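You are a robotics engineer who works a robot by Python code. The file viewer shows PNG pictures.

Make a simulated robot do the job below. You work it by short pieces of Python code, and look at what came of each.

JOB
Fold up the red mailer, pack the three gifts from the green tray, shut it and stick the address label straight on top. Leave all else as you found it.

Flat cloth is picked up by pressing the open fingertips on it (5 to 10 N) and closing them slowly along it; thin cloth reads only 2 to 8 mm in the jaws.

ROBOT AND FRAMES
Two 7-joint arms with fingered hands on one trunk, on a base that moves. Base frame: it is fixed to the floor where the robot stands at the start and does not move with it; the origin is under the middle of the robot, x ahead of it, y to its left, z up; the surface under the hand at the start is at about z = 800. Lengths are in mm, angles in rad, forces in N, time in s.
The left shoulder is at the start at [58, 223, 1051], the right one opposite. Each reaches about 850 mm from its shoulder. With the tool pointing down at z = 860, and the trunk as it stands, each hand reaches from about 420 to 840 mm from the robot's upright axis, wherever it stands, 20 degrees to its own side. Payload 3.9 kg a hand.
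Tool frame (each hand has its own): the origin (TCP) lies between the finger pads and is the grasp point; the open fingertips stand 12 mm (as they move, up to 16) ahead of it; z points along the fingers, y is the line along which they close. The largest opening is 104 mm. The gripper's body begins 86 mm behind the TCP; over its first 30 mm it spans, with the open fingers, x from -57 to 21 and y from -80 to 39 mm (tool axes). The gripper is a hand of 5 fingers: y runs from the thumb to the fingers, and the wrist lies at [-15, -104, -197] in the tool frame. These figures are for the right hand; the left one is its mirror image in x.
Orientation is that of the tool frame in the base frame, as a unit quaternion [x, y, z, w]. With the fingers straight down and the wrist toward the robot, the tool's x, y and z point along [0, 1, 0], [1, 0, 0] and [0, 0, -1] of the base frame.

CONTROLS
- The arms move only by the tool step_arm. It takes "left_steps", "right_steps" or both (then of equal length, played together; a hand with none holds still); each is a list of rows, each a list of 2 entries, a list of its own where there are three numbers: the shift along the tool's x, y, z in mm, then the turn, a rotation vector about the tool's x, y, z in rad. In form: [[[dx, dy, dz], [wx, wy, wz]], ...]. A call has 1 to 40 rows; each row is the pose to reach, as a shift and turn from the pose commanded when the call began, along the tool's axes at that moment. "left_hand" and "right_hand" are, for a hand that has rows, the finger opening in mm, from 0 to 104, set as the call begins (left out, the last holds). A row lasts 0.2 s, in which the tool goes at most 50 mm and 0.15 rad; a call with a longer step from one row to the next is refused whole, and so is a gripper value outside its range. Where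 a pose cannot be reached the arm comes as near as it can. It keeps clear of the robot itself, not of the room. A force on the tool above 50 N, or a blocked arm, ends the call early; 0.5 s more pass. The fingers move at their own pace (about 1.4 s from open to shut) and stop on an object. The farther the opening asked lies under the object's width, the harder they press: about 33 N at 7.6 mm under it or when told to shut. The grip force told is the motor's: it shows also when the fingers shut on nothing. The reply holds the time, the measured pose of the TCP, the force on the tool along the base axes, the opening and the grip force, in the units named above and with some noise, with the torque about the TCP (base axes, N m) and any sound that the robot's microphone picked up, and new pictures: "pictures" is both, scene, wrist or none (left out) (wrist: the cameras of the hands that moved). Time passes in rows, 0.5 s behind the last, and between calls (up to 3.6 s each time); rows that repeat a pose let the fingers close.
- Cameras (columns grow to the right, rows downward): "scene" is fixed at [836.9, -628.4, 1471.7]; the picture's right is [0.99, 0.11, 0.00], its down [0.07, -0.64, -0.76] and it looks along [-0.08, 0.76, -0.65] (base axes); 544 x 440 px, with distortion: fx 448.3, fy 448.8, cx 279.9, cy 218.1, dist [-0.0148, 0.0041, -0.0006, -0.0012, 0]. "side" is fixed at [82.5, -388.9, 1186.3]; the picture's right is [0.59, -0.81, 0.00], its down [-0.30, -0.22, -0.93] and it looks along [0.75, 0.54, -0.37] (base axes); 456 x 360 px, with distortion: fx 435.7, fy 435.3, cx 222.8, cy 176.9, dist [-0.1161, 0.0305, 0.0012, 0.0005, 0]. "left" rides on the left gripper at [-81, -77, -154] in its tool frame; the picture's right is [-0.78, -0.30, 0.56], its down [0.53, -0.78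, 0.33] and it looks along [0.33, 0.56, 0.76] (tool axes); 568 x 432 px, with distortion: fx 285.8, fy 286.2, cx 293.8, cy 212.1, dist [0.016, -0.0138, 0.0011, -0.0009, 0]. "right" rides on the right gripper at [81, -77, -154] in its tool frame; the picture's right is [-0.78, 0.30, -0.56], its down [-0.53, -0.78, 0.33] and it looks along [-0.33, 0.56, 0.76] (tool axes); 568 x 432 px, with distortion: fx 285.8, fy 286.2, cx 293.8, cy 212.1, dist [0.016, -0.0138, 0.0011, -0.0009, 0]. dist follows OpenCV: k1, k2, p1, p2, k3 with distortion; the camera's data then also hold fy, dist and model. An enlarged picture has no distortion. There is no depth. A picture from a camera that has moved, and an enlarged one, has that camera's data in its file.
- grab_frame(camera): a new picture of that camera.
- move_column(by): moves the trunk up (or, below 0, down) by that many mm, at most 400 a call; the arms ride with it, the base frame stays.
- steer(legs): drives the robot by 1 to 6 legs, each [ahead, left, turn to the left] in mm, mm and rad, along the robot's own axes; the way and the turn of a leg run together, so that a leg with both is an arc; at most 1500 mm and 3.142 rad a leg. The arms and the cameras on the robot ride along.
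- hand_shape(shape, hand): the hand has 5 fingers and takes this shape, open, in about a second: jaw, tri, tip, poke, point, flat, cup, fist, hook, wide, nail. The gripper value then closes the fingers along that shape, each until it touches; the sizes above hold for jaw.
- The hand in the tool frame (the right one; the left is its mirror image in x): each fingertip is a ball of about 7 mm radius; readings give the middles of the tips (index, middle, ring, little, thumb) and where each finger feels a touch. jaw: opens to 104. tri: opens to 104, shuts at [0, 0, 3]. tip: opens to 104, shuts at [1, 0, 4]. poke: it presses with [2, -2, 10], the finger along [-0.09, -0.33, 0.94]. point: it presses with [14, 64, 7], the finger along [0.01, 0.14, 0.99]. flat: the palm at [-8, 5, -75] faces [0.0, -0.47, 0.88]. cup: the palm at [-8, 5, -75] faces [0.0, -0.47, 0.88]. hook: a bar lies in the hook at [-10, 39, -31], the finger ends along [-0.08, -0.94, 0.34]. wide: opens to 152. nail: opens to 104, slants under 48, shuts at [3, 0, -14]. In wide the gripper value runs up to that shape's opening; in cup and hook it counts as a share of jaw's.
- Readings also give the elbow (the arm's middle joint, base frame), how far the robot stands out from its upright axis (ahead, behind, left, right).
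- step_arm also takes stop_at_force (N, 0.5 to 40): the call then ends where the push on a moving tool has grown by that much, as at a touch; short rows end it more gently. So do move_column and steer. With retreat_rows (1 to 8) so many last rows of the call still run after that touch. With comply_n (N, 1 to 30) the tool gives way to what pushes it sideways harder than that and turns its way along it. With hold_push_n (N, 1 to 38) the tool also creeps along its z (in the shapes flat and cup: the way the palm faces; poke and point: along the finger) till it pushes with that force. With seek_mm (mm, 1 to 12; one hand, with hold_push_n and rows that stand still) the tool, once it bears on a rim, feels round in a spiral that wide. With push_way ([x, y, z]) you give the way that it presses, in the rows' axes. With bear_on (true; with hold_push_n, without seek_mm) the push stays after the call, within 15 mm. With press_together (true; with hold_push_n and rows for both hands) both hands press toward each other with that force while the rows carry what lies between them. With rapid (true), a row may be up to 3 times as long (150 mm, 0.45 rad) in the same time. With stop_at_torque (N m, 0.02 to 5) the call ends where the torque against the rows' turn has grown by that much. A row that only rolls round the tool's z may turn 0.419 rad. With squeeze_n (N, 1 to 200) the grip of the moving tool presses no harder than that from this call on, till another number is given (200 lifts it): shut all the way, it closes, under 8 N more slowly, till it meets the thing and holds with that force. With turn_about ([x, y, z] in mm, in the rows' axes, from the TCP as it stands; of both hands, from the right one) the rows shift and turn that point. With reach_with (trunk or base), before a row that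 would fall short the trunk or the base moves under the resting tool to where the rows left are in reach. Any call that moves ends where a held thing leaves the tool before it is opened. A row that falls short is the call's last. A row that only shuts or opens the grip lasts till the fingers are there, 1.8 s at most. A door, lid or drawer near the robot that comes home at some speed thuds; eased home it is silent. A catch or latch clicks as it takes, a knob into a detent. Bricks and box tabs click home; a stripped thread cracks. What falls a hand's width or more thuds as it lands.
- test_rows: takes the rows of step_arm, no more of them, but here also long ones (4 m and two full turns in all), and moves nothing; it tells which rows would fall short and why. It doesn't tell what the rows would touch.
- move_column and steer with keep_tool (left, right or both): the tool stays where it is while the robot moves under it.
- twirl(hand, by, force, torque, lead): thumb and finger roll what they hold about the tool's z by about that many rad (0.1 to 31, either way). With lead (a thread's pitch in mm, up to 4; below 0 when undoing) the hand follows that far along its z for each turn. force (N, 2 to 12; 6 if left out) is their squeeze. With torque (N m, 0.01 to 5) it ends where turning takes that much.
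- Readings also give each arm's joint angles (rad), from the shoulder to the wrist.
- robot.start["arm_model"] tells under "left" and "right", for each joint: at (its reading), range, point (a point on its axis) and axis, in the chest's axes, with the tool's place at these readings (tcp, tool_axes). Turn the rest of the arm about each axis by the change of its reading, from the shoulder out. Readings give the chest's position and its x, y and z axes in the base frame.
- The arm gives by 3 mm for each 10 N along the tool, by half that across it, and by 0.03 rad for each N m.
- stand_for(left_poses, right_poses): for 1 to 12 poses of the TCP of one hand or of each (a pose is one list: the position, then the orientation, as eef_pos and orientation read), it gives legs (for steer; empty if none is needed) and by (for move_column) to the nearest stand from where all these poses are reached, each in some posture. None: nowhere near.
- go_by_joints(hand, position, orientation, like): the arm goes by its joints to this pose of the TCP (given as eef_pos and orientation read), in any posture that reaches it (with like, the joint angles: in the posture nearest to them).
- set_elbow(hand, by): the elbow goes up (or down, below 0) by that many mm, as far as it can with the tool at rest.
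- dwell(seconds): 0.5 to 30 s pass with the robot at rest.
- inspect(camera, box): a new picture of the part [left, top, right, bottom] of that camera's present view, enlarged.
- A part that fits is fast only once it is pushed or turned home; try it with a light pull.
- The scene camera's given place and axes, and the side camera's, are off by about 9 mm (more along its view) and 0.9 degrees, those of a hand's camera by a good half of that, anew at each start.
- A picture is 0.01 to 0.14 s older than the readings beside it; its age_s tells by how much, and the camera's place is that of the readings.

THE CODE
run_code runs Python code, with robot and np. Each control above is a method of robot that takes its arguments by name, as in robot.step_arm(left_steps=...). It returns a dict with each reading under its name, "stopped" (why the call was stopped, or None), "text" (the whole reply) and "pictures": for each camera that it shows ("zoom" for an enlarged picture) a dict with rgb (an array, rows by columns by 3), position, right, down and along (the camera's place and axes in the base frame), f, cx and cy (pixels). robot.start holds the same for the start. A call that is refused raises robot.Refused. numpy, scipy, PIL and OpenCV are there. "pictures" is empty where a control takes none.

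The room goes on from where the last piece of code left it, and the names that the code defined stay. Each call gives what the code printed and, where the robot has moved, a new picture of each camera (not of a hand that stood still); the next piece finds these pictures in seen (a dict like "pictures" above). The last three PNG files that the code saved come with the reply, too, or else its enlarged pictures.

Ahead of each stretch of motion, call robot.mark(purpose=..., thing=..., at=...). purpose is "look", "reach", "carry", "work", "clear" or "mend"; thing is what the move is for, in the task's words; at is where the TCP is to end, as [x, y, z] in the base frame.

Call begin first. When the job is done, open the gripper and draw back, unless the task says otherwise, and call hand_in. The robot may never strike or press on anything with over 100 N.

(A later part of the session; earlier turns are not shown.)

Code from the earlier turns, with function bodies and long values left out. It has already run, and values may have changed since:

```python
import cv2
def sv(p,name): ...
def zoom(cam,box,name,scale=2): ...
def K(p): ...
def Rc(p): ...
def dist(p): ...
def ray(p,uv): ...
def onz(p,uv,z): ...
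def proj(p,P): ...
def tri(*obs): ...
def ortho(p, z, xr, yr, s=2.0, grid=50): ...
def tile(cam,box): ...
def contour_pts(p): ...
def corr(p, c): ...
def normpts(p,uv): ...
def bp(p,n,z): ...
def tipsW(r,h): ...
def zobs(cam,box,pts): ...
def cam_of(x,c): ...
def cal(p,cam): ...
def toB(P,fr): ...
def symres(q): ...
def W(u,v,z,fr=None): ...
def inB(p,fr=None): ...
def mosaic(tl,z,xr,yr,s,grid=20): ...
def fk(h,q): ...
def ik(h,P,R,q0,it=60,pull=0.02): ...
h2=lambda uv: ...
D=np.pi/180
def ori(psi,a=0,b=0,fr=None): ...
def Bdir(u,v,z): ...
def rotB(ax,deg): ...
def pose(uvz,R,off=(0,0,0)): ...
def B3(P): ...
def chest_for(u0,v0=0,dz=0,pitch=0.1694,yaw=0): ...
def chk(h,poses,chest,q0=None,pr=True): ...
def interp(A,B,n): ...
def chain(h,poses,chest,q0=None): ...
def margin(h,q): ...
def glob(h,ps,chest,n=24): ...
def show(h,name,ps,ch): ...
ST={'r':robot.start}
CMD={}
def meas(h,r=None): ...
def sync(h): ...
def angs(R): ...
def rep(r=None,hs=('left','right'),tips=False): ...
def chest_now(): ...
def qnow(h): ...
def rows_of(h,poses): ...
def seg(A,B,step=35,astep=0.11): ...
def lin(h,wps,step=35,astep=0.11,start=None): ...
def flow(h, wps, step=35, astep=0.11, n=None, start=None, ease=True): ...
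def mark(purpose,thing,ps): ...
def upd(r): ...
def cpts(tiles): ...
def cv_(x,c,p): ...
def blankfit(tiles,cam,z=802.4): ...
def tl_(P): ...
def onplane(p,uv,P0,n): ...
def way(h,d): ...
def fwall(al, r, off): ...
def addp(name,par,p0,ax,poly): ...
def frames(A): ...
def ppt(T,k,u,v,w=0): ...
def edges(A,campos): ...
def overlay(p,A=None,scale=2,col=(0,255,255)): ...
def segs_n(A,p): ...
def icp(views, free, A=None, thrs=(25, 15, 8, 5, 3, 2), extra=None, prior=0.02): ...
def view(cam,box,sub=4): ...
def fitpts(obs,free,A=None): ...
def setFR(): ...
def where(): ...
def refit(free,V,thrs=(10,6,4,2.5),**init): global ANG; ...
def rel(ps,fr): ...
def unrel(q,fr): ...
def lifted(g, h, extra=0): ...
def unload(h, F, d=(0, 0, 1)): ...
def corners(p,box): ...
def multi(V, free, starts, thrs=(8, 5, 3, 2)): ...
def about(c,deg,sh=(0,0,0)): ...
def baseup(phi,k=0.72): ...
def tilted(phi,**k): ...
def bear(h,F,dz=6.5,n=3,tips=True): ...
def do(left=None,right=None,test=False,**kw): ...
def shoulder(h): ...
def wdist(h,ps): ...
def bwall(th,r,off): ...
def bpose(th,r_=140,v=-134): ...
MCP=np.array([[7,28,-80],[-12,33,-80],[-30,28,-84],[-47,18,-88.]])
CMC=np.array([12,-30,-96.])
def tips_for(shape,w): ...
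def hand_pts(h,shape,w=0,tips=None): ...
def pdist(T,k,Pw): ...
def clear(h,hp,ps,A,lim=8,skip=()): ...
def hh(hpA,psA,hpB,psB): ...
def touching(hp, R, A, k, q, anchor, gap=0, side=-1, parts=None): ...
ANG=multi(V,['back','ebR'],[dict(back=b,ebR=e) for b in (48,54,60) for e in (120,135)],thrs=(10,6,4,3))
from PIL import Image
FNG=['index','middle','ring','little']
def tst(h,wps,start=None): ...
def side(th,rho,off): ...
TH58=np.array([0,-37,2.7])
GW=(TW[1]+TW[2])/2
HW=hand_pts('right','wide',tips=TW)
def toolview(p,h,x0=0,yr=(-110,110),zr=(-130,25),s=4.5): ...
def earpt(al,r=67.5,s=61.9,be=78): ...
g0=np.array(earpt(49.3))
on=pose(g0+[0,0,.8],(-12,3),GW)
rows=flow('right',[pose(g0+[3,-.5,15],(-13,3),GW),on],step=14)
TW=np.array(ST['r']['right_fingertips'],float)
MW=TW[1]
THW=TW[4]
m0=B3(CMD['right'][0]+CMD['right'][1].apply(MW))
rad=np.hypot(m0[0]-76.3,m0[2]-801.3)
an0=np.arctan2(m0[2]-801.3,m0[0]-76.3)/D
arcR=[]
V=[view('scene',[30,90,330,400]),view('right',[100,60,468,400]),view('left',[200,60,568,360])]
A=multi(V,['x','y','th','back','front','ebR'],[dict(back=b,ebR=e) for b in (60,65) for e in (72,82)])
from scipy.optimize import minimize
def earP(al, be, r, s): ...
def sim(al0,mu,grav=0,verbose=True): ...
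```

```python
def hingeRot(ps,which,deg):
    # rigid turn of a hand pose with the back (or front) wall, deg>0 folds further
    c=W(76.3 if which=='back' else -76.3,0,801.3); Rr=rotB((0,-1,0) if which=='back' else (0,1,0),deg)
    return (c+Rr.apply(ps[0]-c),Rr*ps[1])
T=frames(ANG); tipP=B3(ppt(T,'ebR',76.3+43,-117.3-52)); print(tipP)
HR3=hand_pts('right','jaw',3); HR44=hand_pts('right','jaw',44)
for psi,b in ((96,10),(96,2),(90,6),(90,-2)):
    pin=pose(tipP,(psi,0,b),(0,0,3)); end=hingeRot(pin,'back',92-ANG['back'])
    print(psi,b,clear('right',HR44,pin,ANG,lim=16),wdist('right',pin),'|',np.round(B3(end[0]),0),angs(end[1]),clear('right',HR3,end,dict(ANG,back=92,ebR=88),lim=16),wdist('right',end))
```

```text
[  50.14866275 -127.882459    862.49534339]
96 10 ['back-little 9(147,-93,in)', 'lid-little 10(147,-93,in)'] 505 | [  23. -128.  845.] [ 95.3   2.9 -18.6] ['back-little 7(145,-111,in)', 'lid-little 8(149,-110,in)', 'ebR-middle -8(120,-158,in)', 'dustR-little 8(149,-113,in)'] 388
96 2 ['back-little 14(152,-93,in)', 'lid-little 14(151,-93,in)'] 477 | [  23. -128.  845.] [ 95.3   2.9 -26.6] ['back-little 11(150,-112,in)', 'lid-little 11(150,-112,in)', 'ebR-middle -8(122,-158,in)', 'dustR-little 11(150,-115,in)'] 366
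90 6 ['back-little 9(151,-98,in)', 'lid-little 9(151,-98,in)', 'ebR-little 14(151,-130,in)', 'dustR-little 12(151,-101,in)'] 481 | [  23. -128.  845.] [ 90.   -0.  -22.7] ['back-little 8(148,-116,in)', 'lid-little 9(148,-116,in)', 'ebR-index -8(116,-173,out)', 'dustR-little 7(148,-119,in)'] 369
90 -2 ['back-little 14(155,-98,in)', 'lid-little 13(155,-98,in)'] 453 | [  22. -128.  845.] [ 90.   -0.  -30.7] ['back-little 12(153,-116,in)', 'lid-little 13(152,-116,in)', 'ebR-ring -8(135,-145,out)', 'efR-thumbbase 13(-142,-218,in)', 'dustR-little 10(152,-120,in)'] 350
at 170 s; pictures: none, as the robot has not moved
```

```python
pin=pose(tipP,(94,0,6),(0,0,3))
over=(pin[0]+pin[1].apply([0,0,-48]),pin[1])
HW=hand_pts('right','wide',tips=TW)
rows=flow('right',[pose((-52,-95,868),(-8,-10)),pose((-35,-102,900),(10,-3)),pose((10,-120,915),(55,0,3)),over],step=30,astep=.148)
for q in rows: print(np.round(B3(q[0]),0),angs(q[1]),clear('right',HW,q,ANG,lim=10),wdist('right',q))
mark('mend','right back ear, to hold the back wall upright',over)
r=do(right=rows); sync('right')
r=upd(robot.hand_shape(shape='tri',hand='right')); rep(hs=['right'],tips=True); print(r['right_fingertips'])
V=[view('scene',[30,110,330,400]),view('right',[100,30,468,360])]
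refit(['x','y','th','front','back','lid','outL','ebL','efL','ebR','efR'],V,thrs=(6,4,2))
Image.fromarray(overlay(V[0][0])).save('a.png'); Image.fromarray(overlay(V[1][0])).save('b.png')
```

```text
[-58. -94. 848.] [-11.2 -13.9  -0.2] ['front-thumb 8(-166,-75,out)'] 290
[-50. -95. 872.] [-6.3 -9.3 -0.1] [] 278
[-44. -98. 888.] [ 1.  -6.5 -0.3] [] 271
[ -37. -101.  899.] [ 8.3 -3.6 -0.1] [] 273
[ -29. -104.  903.] [16.  -2.5  0.2] [] 278
[ -22. -108.  907.] [23.8 -1.8  0.7] [] 287
[ -14. -111.  911.] [31.6 -1.3  1.1] [] 300
[  -6. -115.  913.] [39.4 -0.8  1.7] [] 317
[   2. -118.  914.] [47.1 -0.3  2.3] [] 337
[  10. -120.  915.] [54.9 -0.   3. ] [] 359
[  18. -122.  915.] [62.8  0.2  3.6] [] 382
[  27. -124.  915.] [70.6  0.2  4.2] [] 407
[  36. -125.  915.] [78.4  0.2  4.8] [] 433
[  46. -127.  914.] [86.2  0.2  5.4] [] 459
[  53. -127.  914.] [91.7  0.1  5.8] [] 477
[  55. -128.  913.] [94.  0.  6.] [] 484
r t 173.9 tcp [  56.7 -126.7  914.1] ang [94.3 -0.3  6.4] F [ 0.2 -0.6  0.4] w 151.9 g 0.0 q [1.61, 0.65, -1.74, 1.52, 2.17, -1.05, -0.97]
   > right joints allow a turn about the tool's z of: [3.665, -2.269]
r t 174.8 tcp [  56.9 -126.9  914. ] ang [94.2 -0.2  6.2] F [-0.5 -0.1 -0.1] w 104.0 g 0.0 q [1.61, 0.65, -1.74, 1.52, 2.17, -1.04, -0.97]
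   tips [[43.2, -69.7, 912.1], [61.3, -66.5, 909.1], [86.9, -130.4, 963.1], [98.9, -132.1, 965.7], [60.3, -186.9, 913.0]]
[[9.2, 58.0, 3.1], [-9.3, 59.9, 4.1], [-24.2, -5.5, -52.0], [-35.7, -8.1, -55.9], [0.9, -60.1, 0.9]]
fit: {'x': 558.8, 'y': 2.3, 'th': -13.7, 'front': 64.4, 'back': 62.3, 'lid': -0.4, 'outL': 32.1, 'ebL': 75.4, 'efL': 76.1, 'ebR': 77.1, 'efR': 70.2} pts [236, 354] rms 0.88
blank in start frame [-99.4  36.2] turn 1.3
at 175 s; pictures: scene, right, side, a.png, b.png
```

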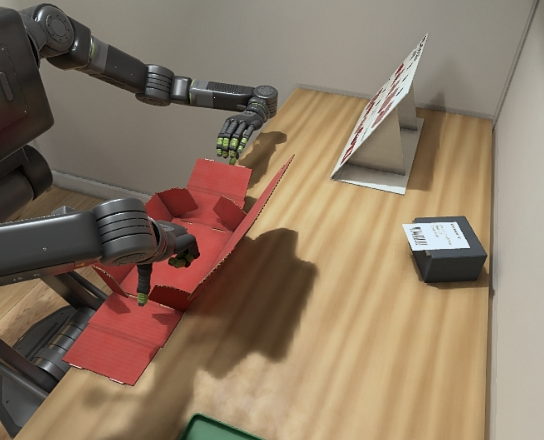

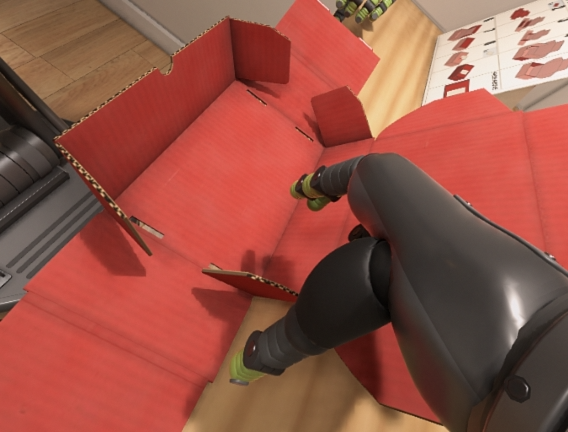

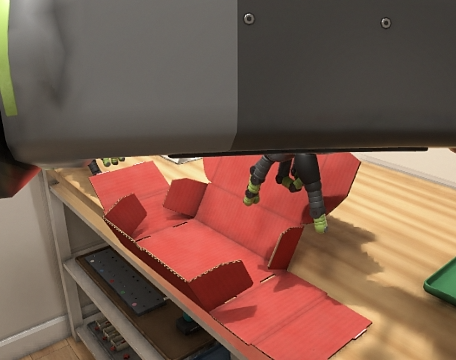

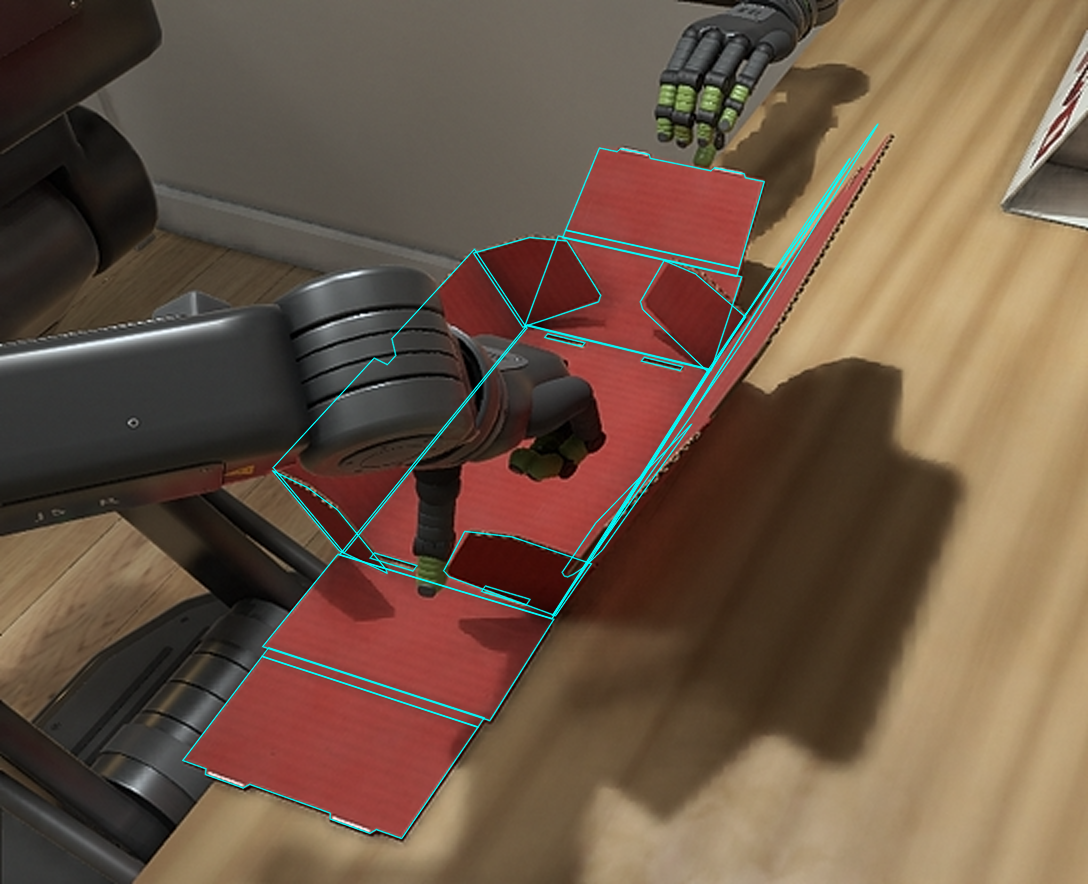

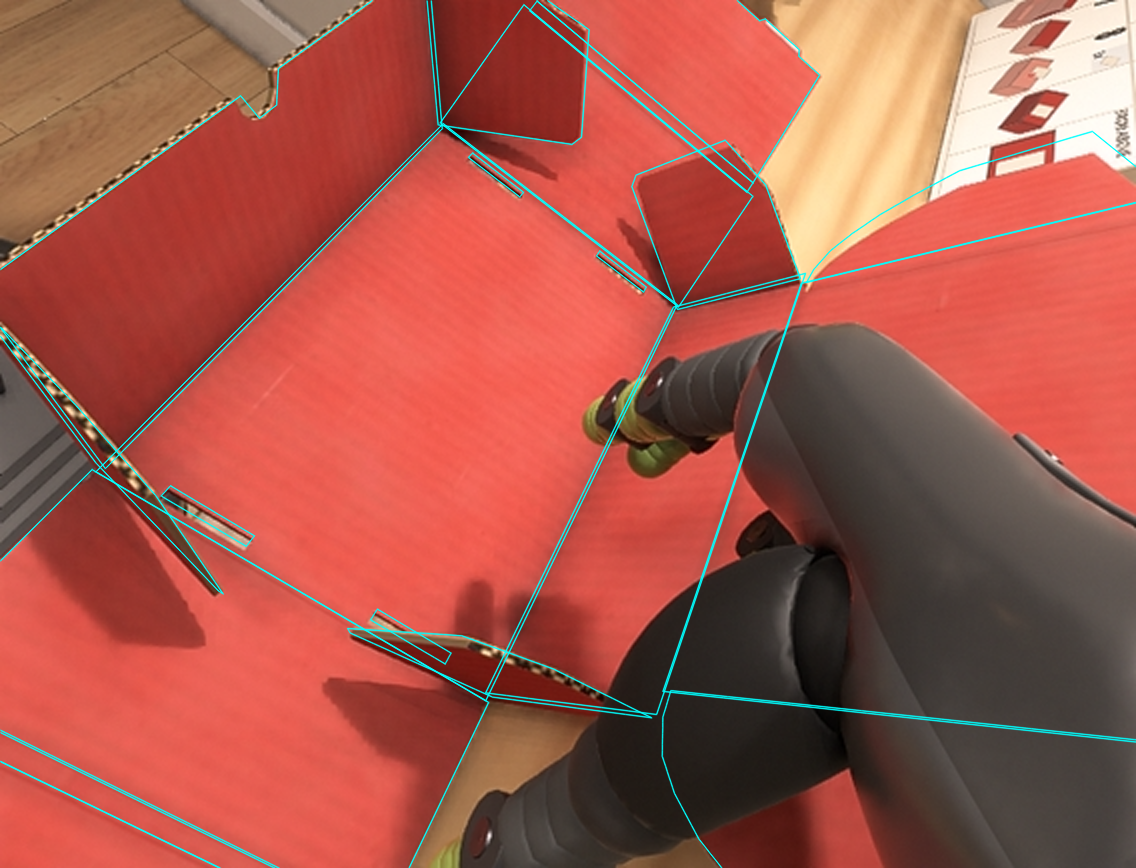

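```python
refit(['x','y','th','back','lid','ebR'],V,thrs=(4,3,2),back=61,lid=-1)
T=frames(ANG); tipP=B3(ppt(T,'ebR',76.3+43,-117.3-50)); print(tipP)
pin=pose(tipP,(95,0,7),(0,0,3))
rows=flow('right',[pin],n=4)+[pin]*4
mark('reach','right back ear, to hold the back wall upright',pin)
r=do(right=rows,right_hand=0,squeeze_n=18); rep(hs=['right'],tips=True); print(r['right_fingertips'])
V=[view('scene',[30,110,330,400]),view('right',[100,30,468,360])]
refit(['x','y','th','front','back','lid','outL','ebR'],V,thrs=(6,4,2))
Image.fromarray(overlay(V[1][0])).save('b.png')
```

```text
fit: {'x': 558.8, 'y': 2.1, 'th': -13.7, 'back': 61.2, 'lid': -1.4, 'ebR': 77.4} pts [274, 347] rms 0.85
blank in start frame [-99.3  36.1] turn 1.3
[  54.24587237 -128.22135341  862.3828366 ]
r t 177.8 tcp [  55.9 -128.1  865.1] ang [94.6  0.1  6.8] F [ 0.7 -0.5 -0.2] w 21.0 g 0.1 q [1.52, 0.63, -1.78, 1.47, 2.16, -1.0, -1.04]
   > left_mean force: [-0.05, -0.05, -0.12]
   > right_mean force: [-0.12, 0.05, 0.11]
   > right joints allow a turn about the tool's z of: [0.698, -2.094]
r t 177.8 tcp [  55.9 -128.1  865.1] ang [94.6  0.1  6.8] F [ 0.7 -0.5 -0.2] w 21.0 g 0.1 q [1.52, 0.63, -1.78, 1.47, 2.16, -1.0, -1.04]
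   tips [[45.4, -113.8, 862.3], [62.4, -112.1, 859.5], [87.6, -132.2, 917.3], [99.5, -133.5, 922.1], [57.1, -147.9, 861.9]]
   > left_mean force: [-0.05, -0.05, -0.12]
   > right_mean force: [-0.12, 0.05, 0.11]
   > right joints allow a turn about the tool's z of: [0.698, -2.094]
[[8.9, 15.1, 3.9], [-8.4, 15.4, 4.6], [-24.9, -6.8, -55.5], [-36.0, -9.0, -61.7], [0.0, -19.9, 3.3]]
fit: {'x': 559.4, 'y': 2.2, 'th': -13.7, 'front': 65.0, 'back': 61.5, 'lid': -1.6, 'outL': 33.1, 'ebR': 78.0} pts [269, 323] rms 0.91
blank in start frame [-98.8  36.3] turn 1.2
at 178 s; pictures: scene, right, side, b.png
```

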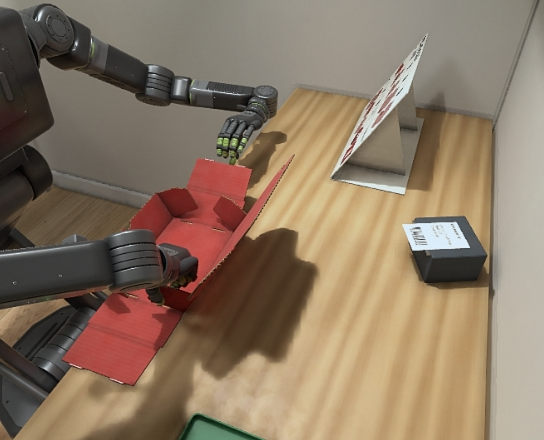

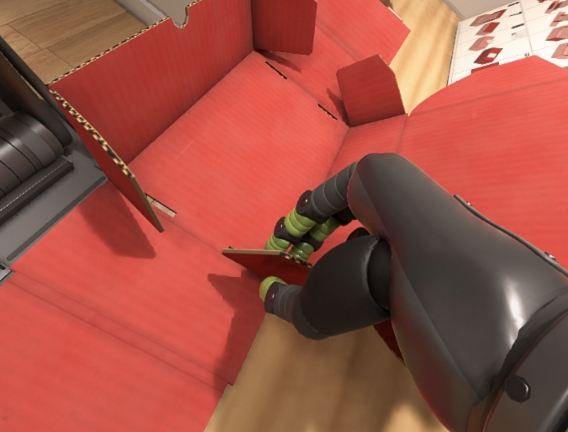

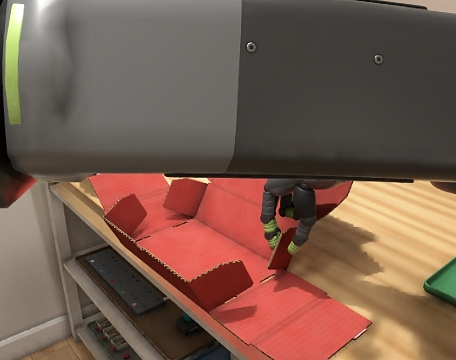

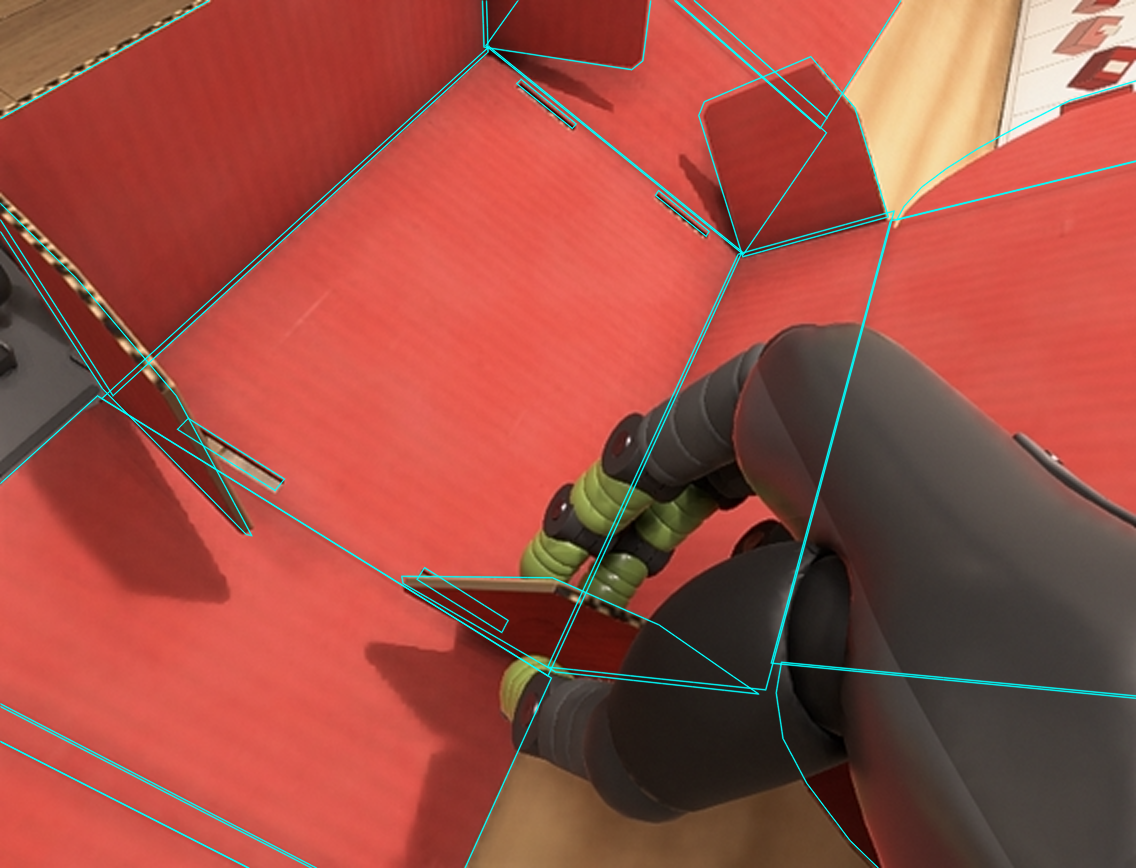

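```python
p0=CMD['right']; tot=91.5-ANG['back']
rows=[p0]+[hingeRot(p0,'back',tot*t) for t in (.06,.2,.38,.57,.75,.89,.97,1)]
mark('work','hold the back wall upright',rows[-1])
r=do(right=rows); print(r['right_fingertips'])
r=bear('right',10,dz=4)
V=[view('scene',[30,90,330,400]),view('right',[100,30,468,360]),view('side',[70,140,400,350])]
A=multi(V,['x','y','th','back','ebR'],[dict(back=b,ebR=e) for b in (85,91) for e in (78,85)])
refit(['x','y','th','front','back','lid','outL','ebL','efL','ebR','efR'],V,thrs=(5,3,2),**A)
Image.fromarray(overlay(V[2][0])).save('a.png'); Image.fromarray(overlay(V[1][0])).save('b.png')
```

```text
r t 180.7 tcp [  26.6 -128.1  846.4] ang [ 94.2   2.5 -23.4] F [ 0.  -0.2  3.4] w 0.2 g 17.8 q [1.61, 0.82, -1.99, 2.01, 1.27, -0.48, -0.51]
   > right_touch: [[8.4, -7.9, 1.2], [-9.8, -3.7, 3.4], -, -, [0.4, -8.8, 2.0]]
   > right joints allow a turn about the tool's z of: [2.967, -3.665]
[[8.9, -3.9, 1.9], [-9.2, 0.6, 1.7], [-24.7, -3.9, -66.0], [-36.1, -5.5, -71.5], [-0.8, -14.0, 3.0]]
r t 182.6 tcp [  21.9 -127.5  844.2] ang [ 94.4   2.6 -23.4] F [-3.8 -0.2  9.6] w 0.2 g 17.9 q [1.6, 0.82, -1.99, 2.01, 1.25, -0.48, -0.5]
   tips [[16.0, -130.4, 838.4], [31.9, -125.2, 846.4], [18.5, -128.4, 914.7], [26.8, -128.9, 924.3], [24.6, -140.4, 842.4]]
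   > left_mean force: [-0.15, -0.17, 0.13]
   > right_mean force: [-3.99, 0.9, 9.2]
   > right_still pressing with: 10
   > right_touch: [[7.5, -5.1, 3.3], [-12.5, -2.7, 2.9], -, -, [0.2, -7.9, 1.3]]
   > right joints allow a turn about the tool's z of: [2.967, -3.665]
fit: {'x': 562.5, 'y': 0.2, 'th': -16.0, 'front': 64.4, 'back': 90.5, 'lid': -1.8, 'outL': 34.2, 'ebL': 72.9, 'efL': 69.9, 'ebR': 81.7, 'efR': 69.4} pts [90, 330, 192] rms 0.88
blank in start frame [-95.3  35.1] turn -1.0
at 183 s; pictures: scene, right, side, a.png, b.png
```

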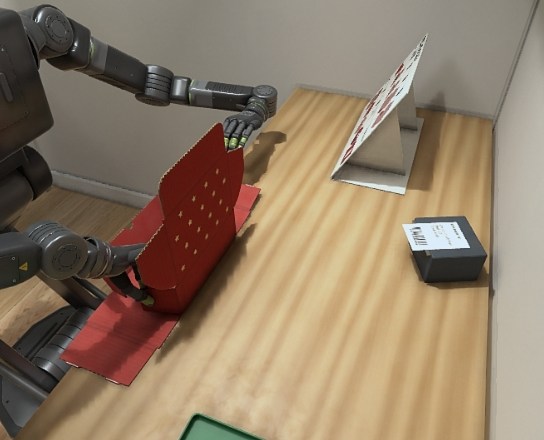

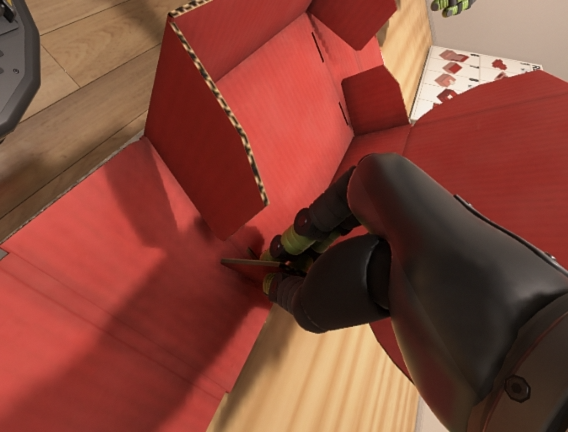

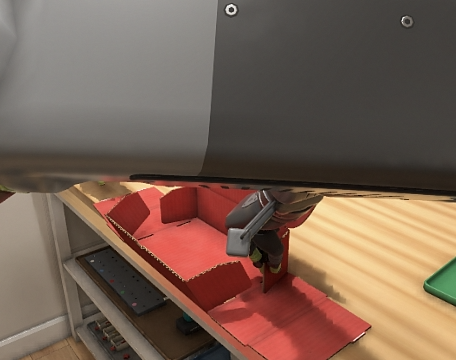

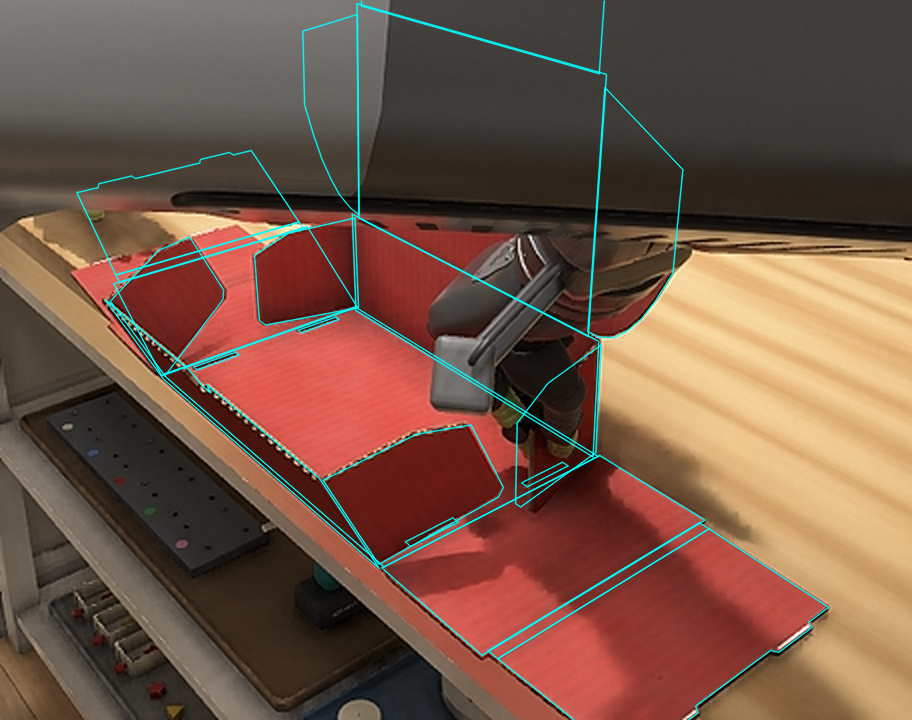

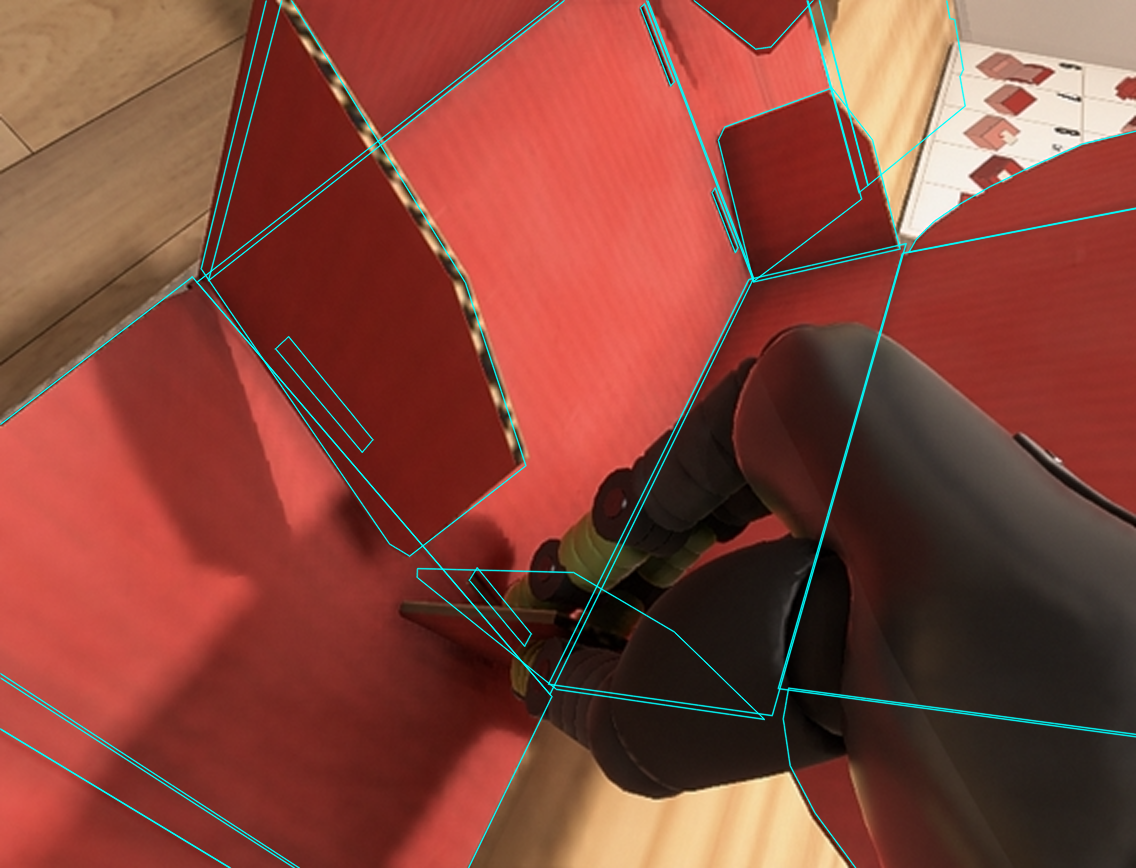

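```python
A=multi(V,['outL'],[dict(outL=t) for t in (2,6,12,20)]); print('flap',A['outL'])
pm=meas('right'); print(np.round(B3(pm[0]),1))
CMD['right']=(rows[-1][0]+[0,0,-6],rows[-1][1])
hold90=(pm[0],rows[-1][1])
rowsE=[(hold90[0]+[0,0,-1.5],hold90[1])]+[hingeRot((hold90[0]+[0,0,-.5],hold90[1]),'back',-16*t) for t in (.25,.6,.9,1)]
mark('mend','ease the back wall so the left flap comes free',rowsE[-1])
r=do(right=rowsE)
V=[view('scene',[30,90,330,400]),view('right',[100,0,468,330]),view('side',[50,120,400,350]),view('left',[200,60,568,360])]
A=multi(V,['x','y','th','back','outL'],[dict(back=b,outL=e) for b in (72,77) for e in (10,20,30)])
refit(['x','y','th','front','back','lid','outL','ebL','efL','efR'],V,thrs=(5,3,2),**A)
Image.fromarray(overlay(V[2][0])).save('a.png'); Image.fromarray(overlay(V[3][0])).save('b.png')
```

```text
flap 5.661319154090543
[  23.4 -125.4  844.2]
r t 184.0 tcp [  38.4 -125.2  857.2] ang [96.9  0.9 -7.3] F [-0.2  0.6  2. ] w 0.2 g 17.7 q [1.6, 0.74, -1.91, 1.77, 1.92, -0.69, -0.93]
   > right_touch: [[7.6, -5.3, 3.4], [-10.5, -4.0, 2.2], -, -, [1.2, -8.4, 2.2]]
   > right joints allow a turn about the tool's z of: [0.175, -2.618]
fit: {'x': 562.8, 'y': -1.0, 'th': -16.8, 'front': 64.7, 'back': 74.5, 'lid': 0.3, 'outL': 17.5, 'ebL': 71.8, 'efL': 75.6, 'efR': 69.4} pts [153, 318, 187, 135] rms 0.94
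blank in start frame [-94.7  34.1] turn -1.8
at 184 s; pictures: scene, right, side, a.png, b.png
```

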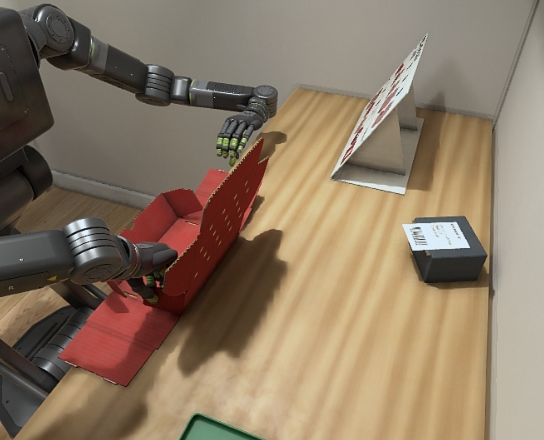

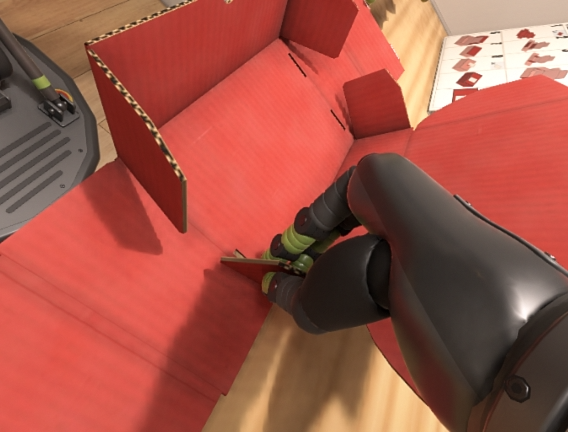

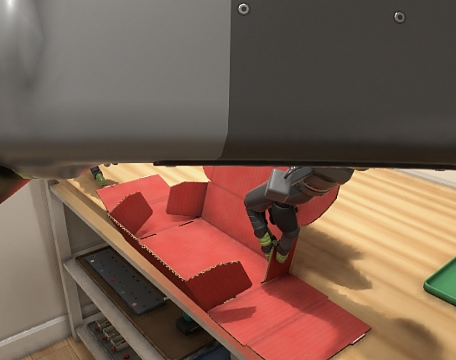

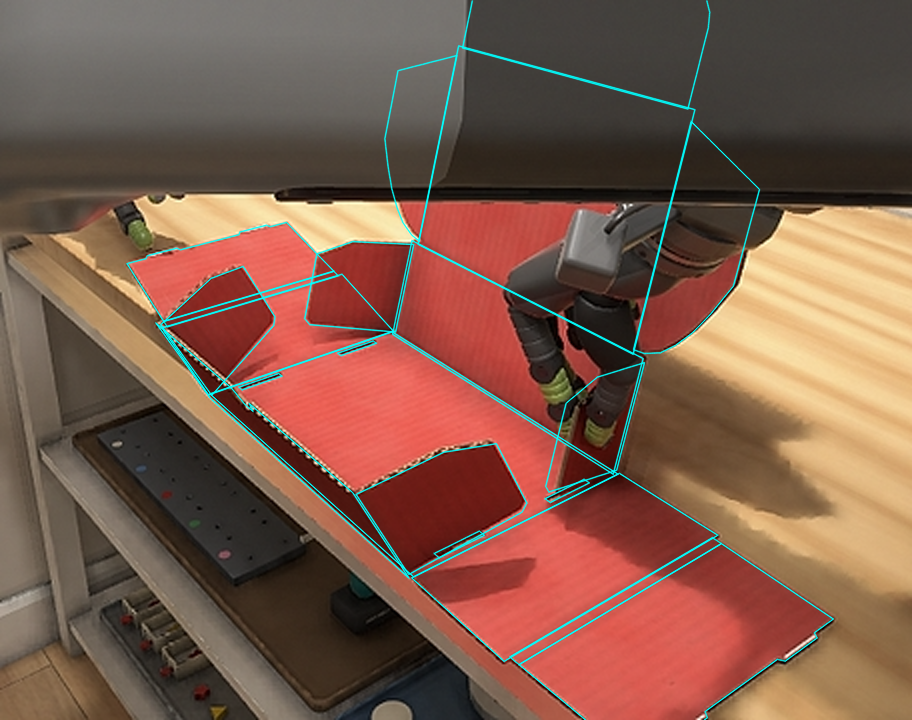

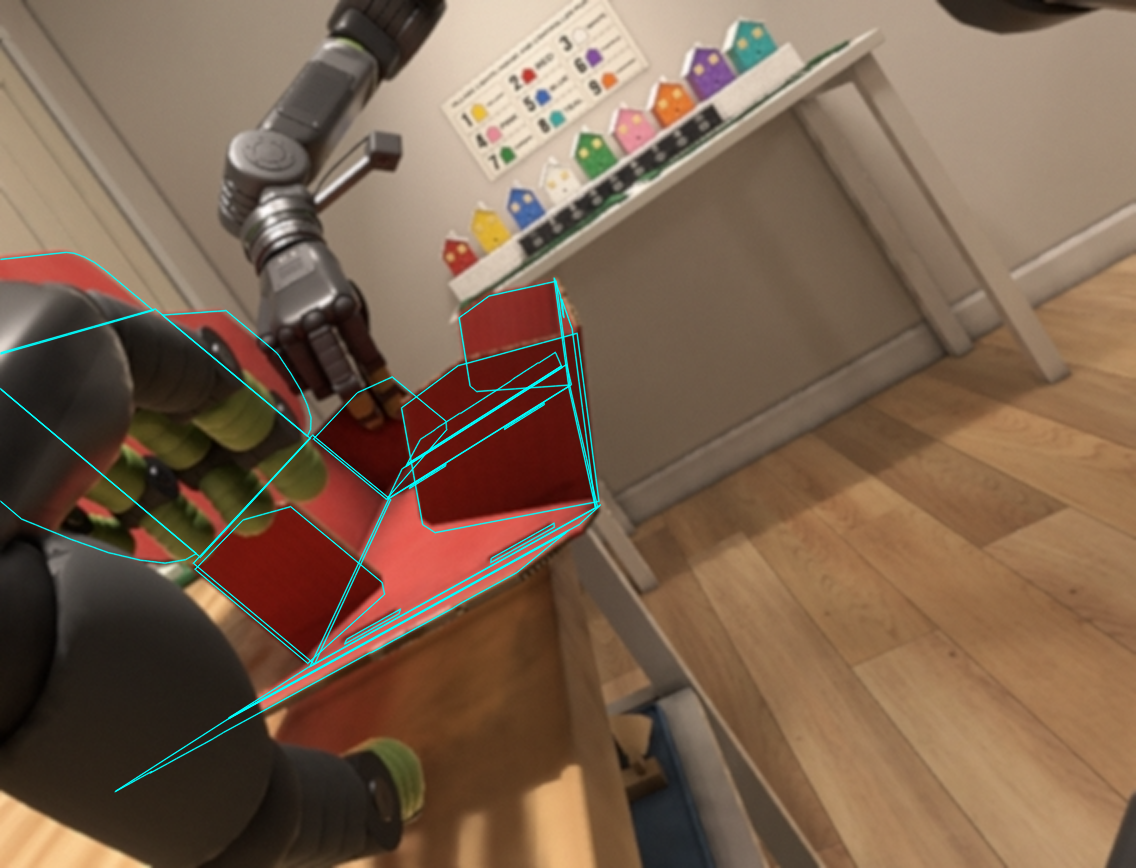

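```python
from scipy.optimize import brentq
LNK={0:(49,25,20),1:(51,26,20),2:(50,25,20),3:(43,21,19)}
def chain(i,tip):
    L=np.array(LNK[i],float); d=tip-MCP[i]; c=np.hypot(d[1],d[2])
    def end(f): a=np.array([0,f,2.3*f]); return np.array([(L*np.cos(a)).sum(),(L*np.sin(a)).sum()])
    f=0 if c>=L.sum() else brentq(lambda f:np.linalg.norm(end(f))-c,0,1.7)
    e=end(f); a0=np.arctan2(d[1],d[2])+np.arctan2(e[1],e[0]); a=a0-np.array([0,f,2.3*f])
    P=[MCP[i].astype(float)]
    for k in range(3): P.append(P[-1]+[d[0]*L[k]/L.sum(),L[k]*np.sin(a[k]),L[k]*np.cos(a[k])])
    return P
def hand2(h,shape,w=0,tips=None):
    if tips is not None: tp=np.array(tips,float)*([1,1,1] if h=='right' else [-1,1,1])
    elif shape=='tri': tp=np.array([[9,w/2+6,3.7],[-9,w/2+7,4.2],[-24.5,-6,-56],[-36,-8,-61],[0,-w/2-8,2.7]])
    else: tp=tips_for(shape,w)
    P=[];Rr=[];N=[]
    def cap(n,a,b,r0,r1,k):
        for t in np.linspace(0,1,k): P.append(np.array(a)*(1-t)+np.array(b)*t); Rr.append(r0*(1-t)+r1*t); N.append(n)
    for i,n in enumerate(['index','middle','ring','little']):
        c=chain(i,tp[i]); cap(n,c[3],c[2],7.2,8,5); cap(n,c[2],c[1],8,9,6); cap(n,c[1],c[0],9,10,8); cap('palm',MCP[i]+[0,-8,-4],[-15+(MCP[i][0]+20)*.45,-55,-132],13,20,9)
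    mid=CMC+(tp[4]-CMC)*.45; cap('thumb',tp[4],mid,8.2,11,10); cap('thumbbase',mid+(CMC-mid)*.25,CMC,15,17,4)
    cap('wrist',[-15,-62,-141],[-15,-104,-197],30,46,4); cap('heel',[-25,-62,-110],[-5,-62,-110],21,21,3); cap('cam',[85,-82,-162],[85,-82,-162],24,24,1); cap('cam',[81,-80,-160],[10,-80,-160],8,8,5)
    P=np.array(P)
    if h=='left': P=P*[-1,1,1]
    return P,np.array(Rr),np.array(N)
def drawhand(p,h,hp,ps=None,scale=2,im=None):
    ps=meas(h) if ps is None else ps
    im=cv2.resize(p['rgb'],None,fx=scale,fy=scale,interpolation=cv2.INTER_CUBIC) if im is None else im
    Pw=ps[0]+ps[1].apply(hp[0]); uv=(proj(p,Pw)+.5)*scale; dep=(Pw-p['position'])@np.array(p['along'])
    for q,rr,d,n in zip(uv,hp[1],dep,hp[2]):
        if n in FNG+['thumb'] and d>30: cv2.circle(im,(int(q[0]),int(q[1])),int(p['f']*rr/d*scale),(0,255,255),1,cv2.LINE_AA)
    return im
HL58=hand2('left','jaw',tips=ST['r']['left_fingertips'])
print(np.round(chain(1,np.array([-11,36,4.2])),0).tolist())
pz=cal(tile('left',[180,140,380,370]),'left')
Image.fromarray(drawhand(pz,'left',HL58)).save('a.png')
print(np.round(B3(tipsW(ST['r'],'left')),0).tolist())
underL=pose((-22,252,816),(-89,-54),TH58)
pre=pose((-22,292,818),(-89,-53),TH58)
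print(clear('left',HL58,pre,ANG,lim=20),clear('left',HL58,underL,ANG,lim=20))
lift=[]
for th,u,a in [(24,-21,-53),(38,-20,-50),(52,-19,-45),(66,-18,-39),(80,-17,-32),(92,-16,-27)]:
    A=dict(ANG,outL=th,ebL=88,efL=88,back=74.5 if th<55 else 91)
    q=touching(HL58,ori(-89,a),A,'innL',(u,120.7+131),TH58,parts=['thumb']); lift.append(q)
    print(th,np.round(B3(q[0]+q[1].apply(TH58)),0),clear('left',HL58,q,A,lim=20),wdist('left',q))
```

```text
[[-12.0, 33.0, -80.0], [-11.0, 55.0, -34.0], [-11.0, 52.0, -8.0], [-11.0, 36.0, 4.0]]
[[-40.0, 271.0, 897.0], [-24.0, 272.0, 898.0], [-6.0, 276.0, 900.0], [10.0, 284.0, 910.0], [-36.0, 320.0, 843.0]]
['table-thumb 10'] ['innL-thumb 1(-27,283,out)', 'table-thumb 8']
24 [-21. 248. 837.] ['innL-thumb 0(-25,280,out)'] 534
38 [-20. 232. 871.] ['innL-thumb 0(-23,275,out)'] 504
52 [-19. 209. 899.] ['innL-thumb 0(-22,275,out)'] 473
66 [-18. 183. 917.] ['innL-thumb -0(-18,251,out)'] 445
80 [-17. 153. 929.] ['innL-thumb 0(-17,251,out)'] 420
92 [-16. 126. 932.] ['innL-thumb 0(-16,251,out)'] 406
at 184 s; pictures: a.png
```

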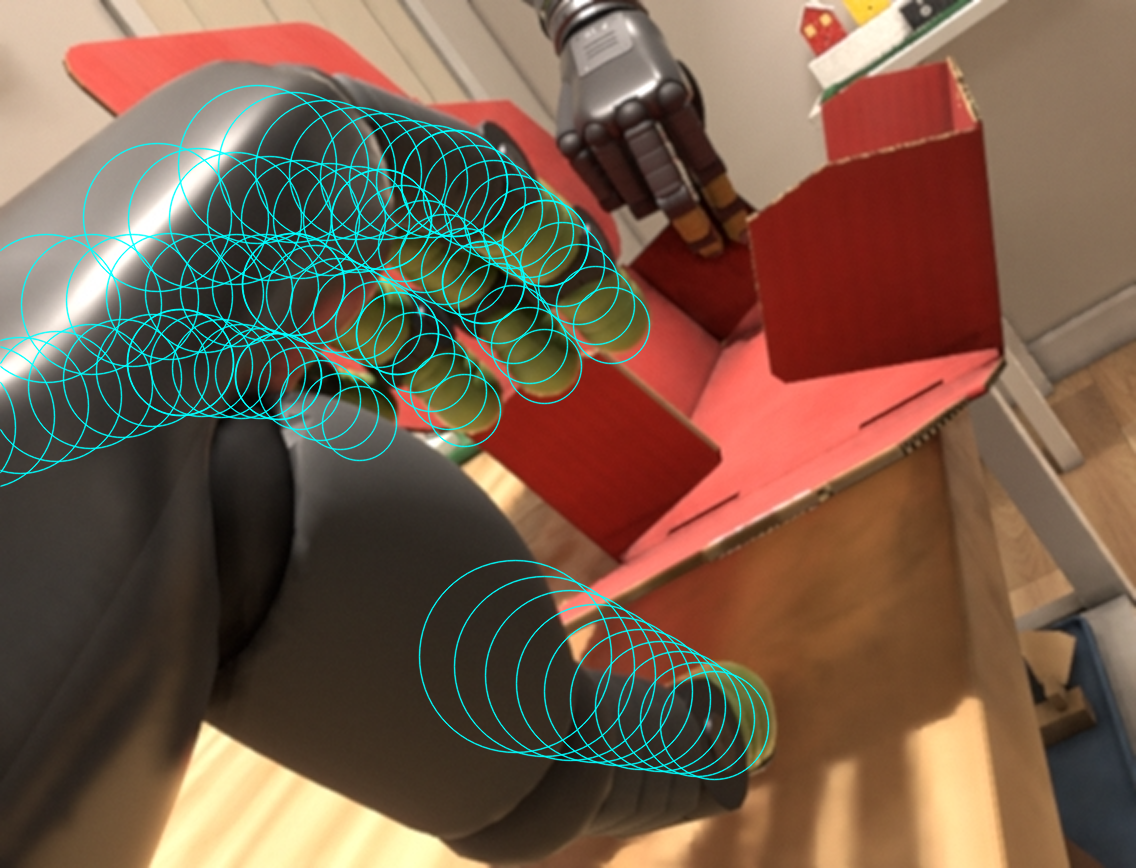

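```python
rowsL=flow('left',[pre,underL]+lift,step=20,astep=.1)
ths=[np.degrees(np.arctan2(B3(q[0]+q[1].apply(TH58))[2]-801.3,B3(q[0]+q[1].apply(TH58))[1]-120.7))+4 for q in rowsL]
print(np.round(ths))
p0=CMD['right']; k0=int(np.argmax(np.array(ths)>48)); n=len(rowsL)-k0
fr=np.linspace(0,1,n+1)[1:]; fr=fr*fr*(3-2*fr)
rowsR=[p0]*k0+[hingeRot(p0,'back',16.5*t) for t in fr]
rowsR=[(P+[0,0,-4.5*max(0,(i-k0)/(n-1))**2],R) for i,(P,R) in enumerate(rowsR)]
mark('work','left side wall of the mailer',rowsL[-1])
r=do(left=rowsL,right=rowsR); rep(hs=['left'],tips=True)
V=[view('scene',[30,90,330,400]),view('right',[100,0,468,330]),view('side',[50,120,400,350]),view('left',[200,60,568,360])]
A=multi(V,['x','y','th','back','outL'],[dict(back=b,outL=e,ebL=89,efL=89) for b in (86,91) for e in (85,91)])
refit(['x','y','th','front','back','lid','outL','strL','ebL','efL','efR'],V,thrs=(5,3,2),**A)
Image.fromarray(overlay(V[1][0])).save('a.png'); Image.fromarray(overlay(V[3][0])).save('b.png')
```

```text
[14. 11. 10. 10. 12. 20. 29. 37. 45. 53. 61. 69. 76. 84. 89. 92.]
l t 187.6 tcp [-15.8  91.9 951.4] ang [-89.2 -26.8   0. ] F [-0.5  1.5  0. ] w 59.2 g 0.2 q [0.59, 0.77, -0.42, 1.88, 1.88, -1.32, -0.94]
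r t 187.6 tcp [  25.6 -123.3  844.8] ang [ 97.1   3.  -24.1] F [ 1.7 -3.1 10.2] w 0.2 g 17.9 q [1.64, 0.8, -2.06, 2.02, 1.18, -0.44, -0.41]
   > left_touch: [-, -, -, -, [-0.6, -32.2, 6.9]]
   > right_touch: [[7.9, -5.3, 3.2], [-9.7, -5.4, 2.0], -, -, [2.4, -8.4, 2.8]]
   > left joints allow a turn about the tool's z of: [2.618, -3.316]
   > right joints allow a turn about the tool's z of: [2.967, -3.84]
l t 187.6 tcp [-15.8  91.9 951.4] ang [-89.2 -26.8   0. ] F [-0.5  1.5  0. ] w 59.2 g 0.2 q [0.59, 0.77, -0.42, 1.88, 1.88, -1.32, -0.94]
   tips [[-21.7, 58.1, 963.4], [-5.4, 58.1, 964.0], [12.3, 61.0, 967.1], [28.2, 64.1, 979.3], [-16.4, 124.8, 931.9]]
   > left_touch: [-, -, -, -, [-0.6, -32.2, 6.9]]
   > right_touch: [[7.9, -5.3, 3.2], [-9.7, -5.4, 2.0], -, -, [2.4, -8.4, 2.8]]
   > left joints allow a turn about the tool's z of: [2.618, -3.316]
   > right joints allow a turn about the tool's z of: [2.967, -3.84]
fit: {'x': 563.6, 'y': -6.3, 'th': -16.4, 'front': 64.7, 'back': 94.1, 'lid': -1.4, 'outL': 85.9, 'strL': 1.8, 'ebL': 80.1, 'efL': 84.9, 'efR': 68.1} pts [71, 362, 132, 177] rms 1.01
blank in start frame [-92.5  29.2] turn -1.5
at 188 s; pictures: scene, right, left, side, a.png, b.png
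```

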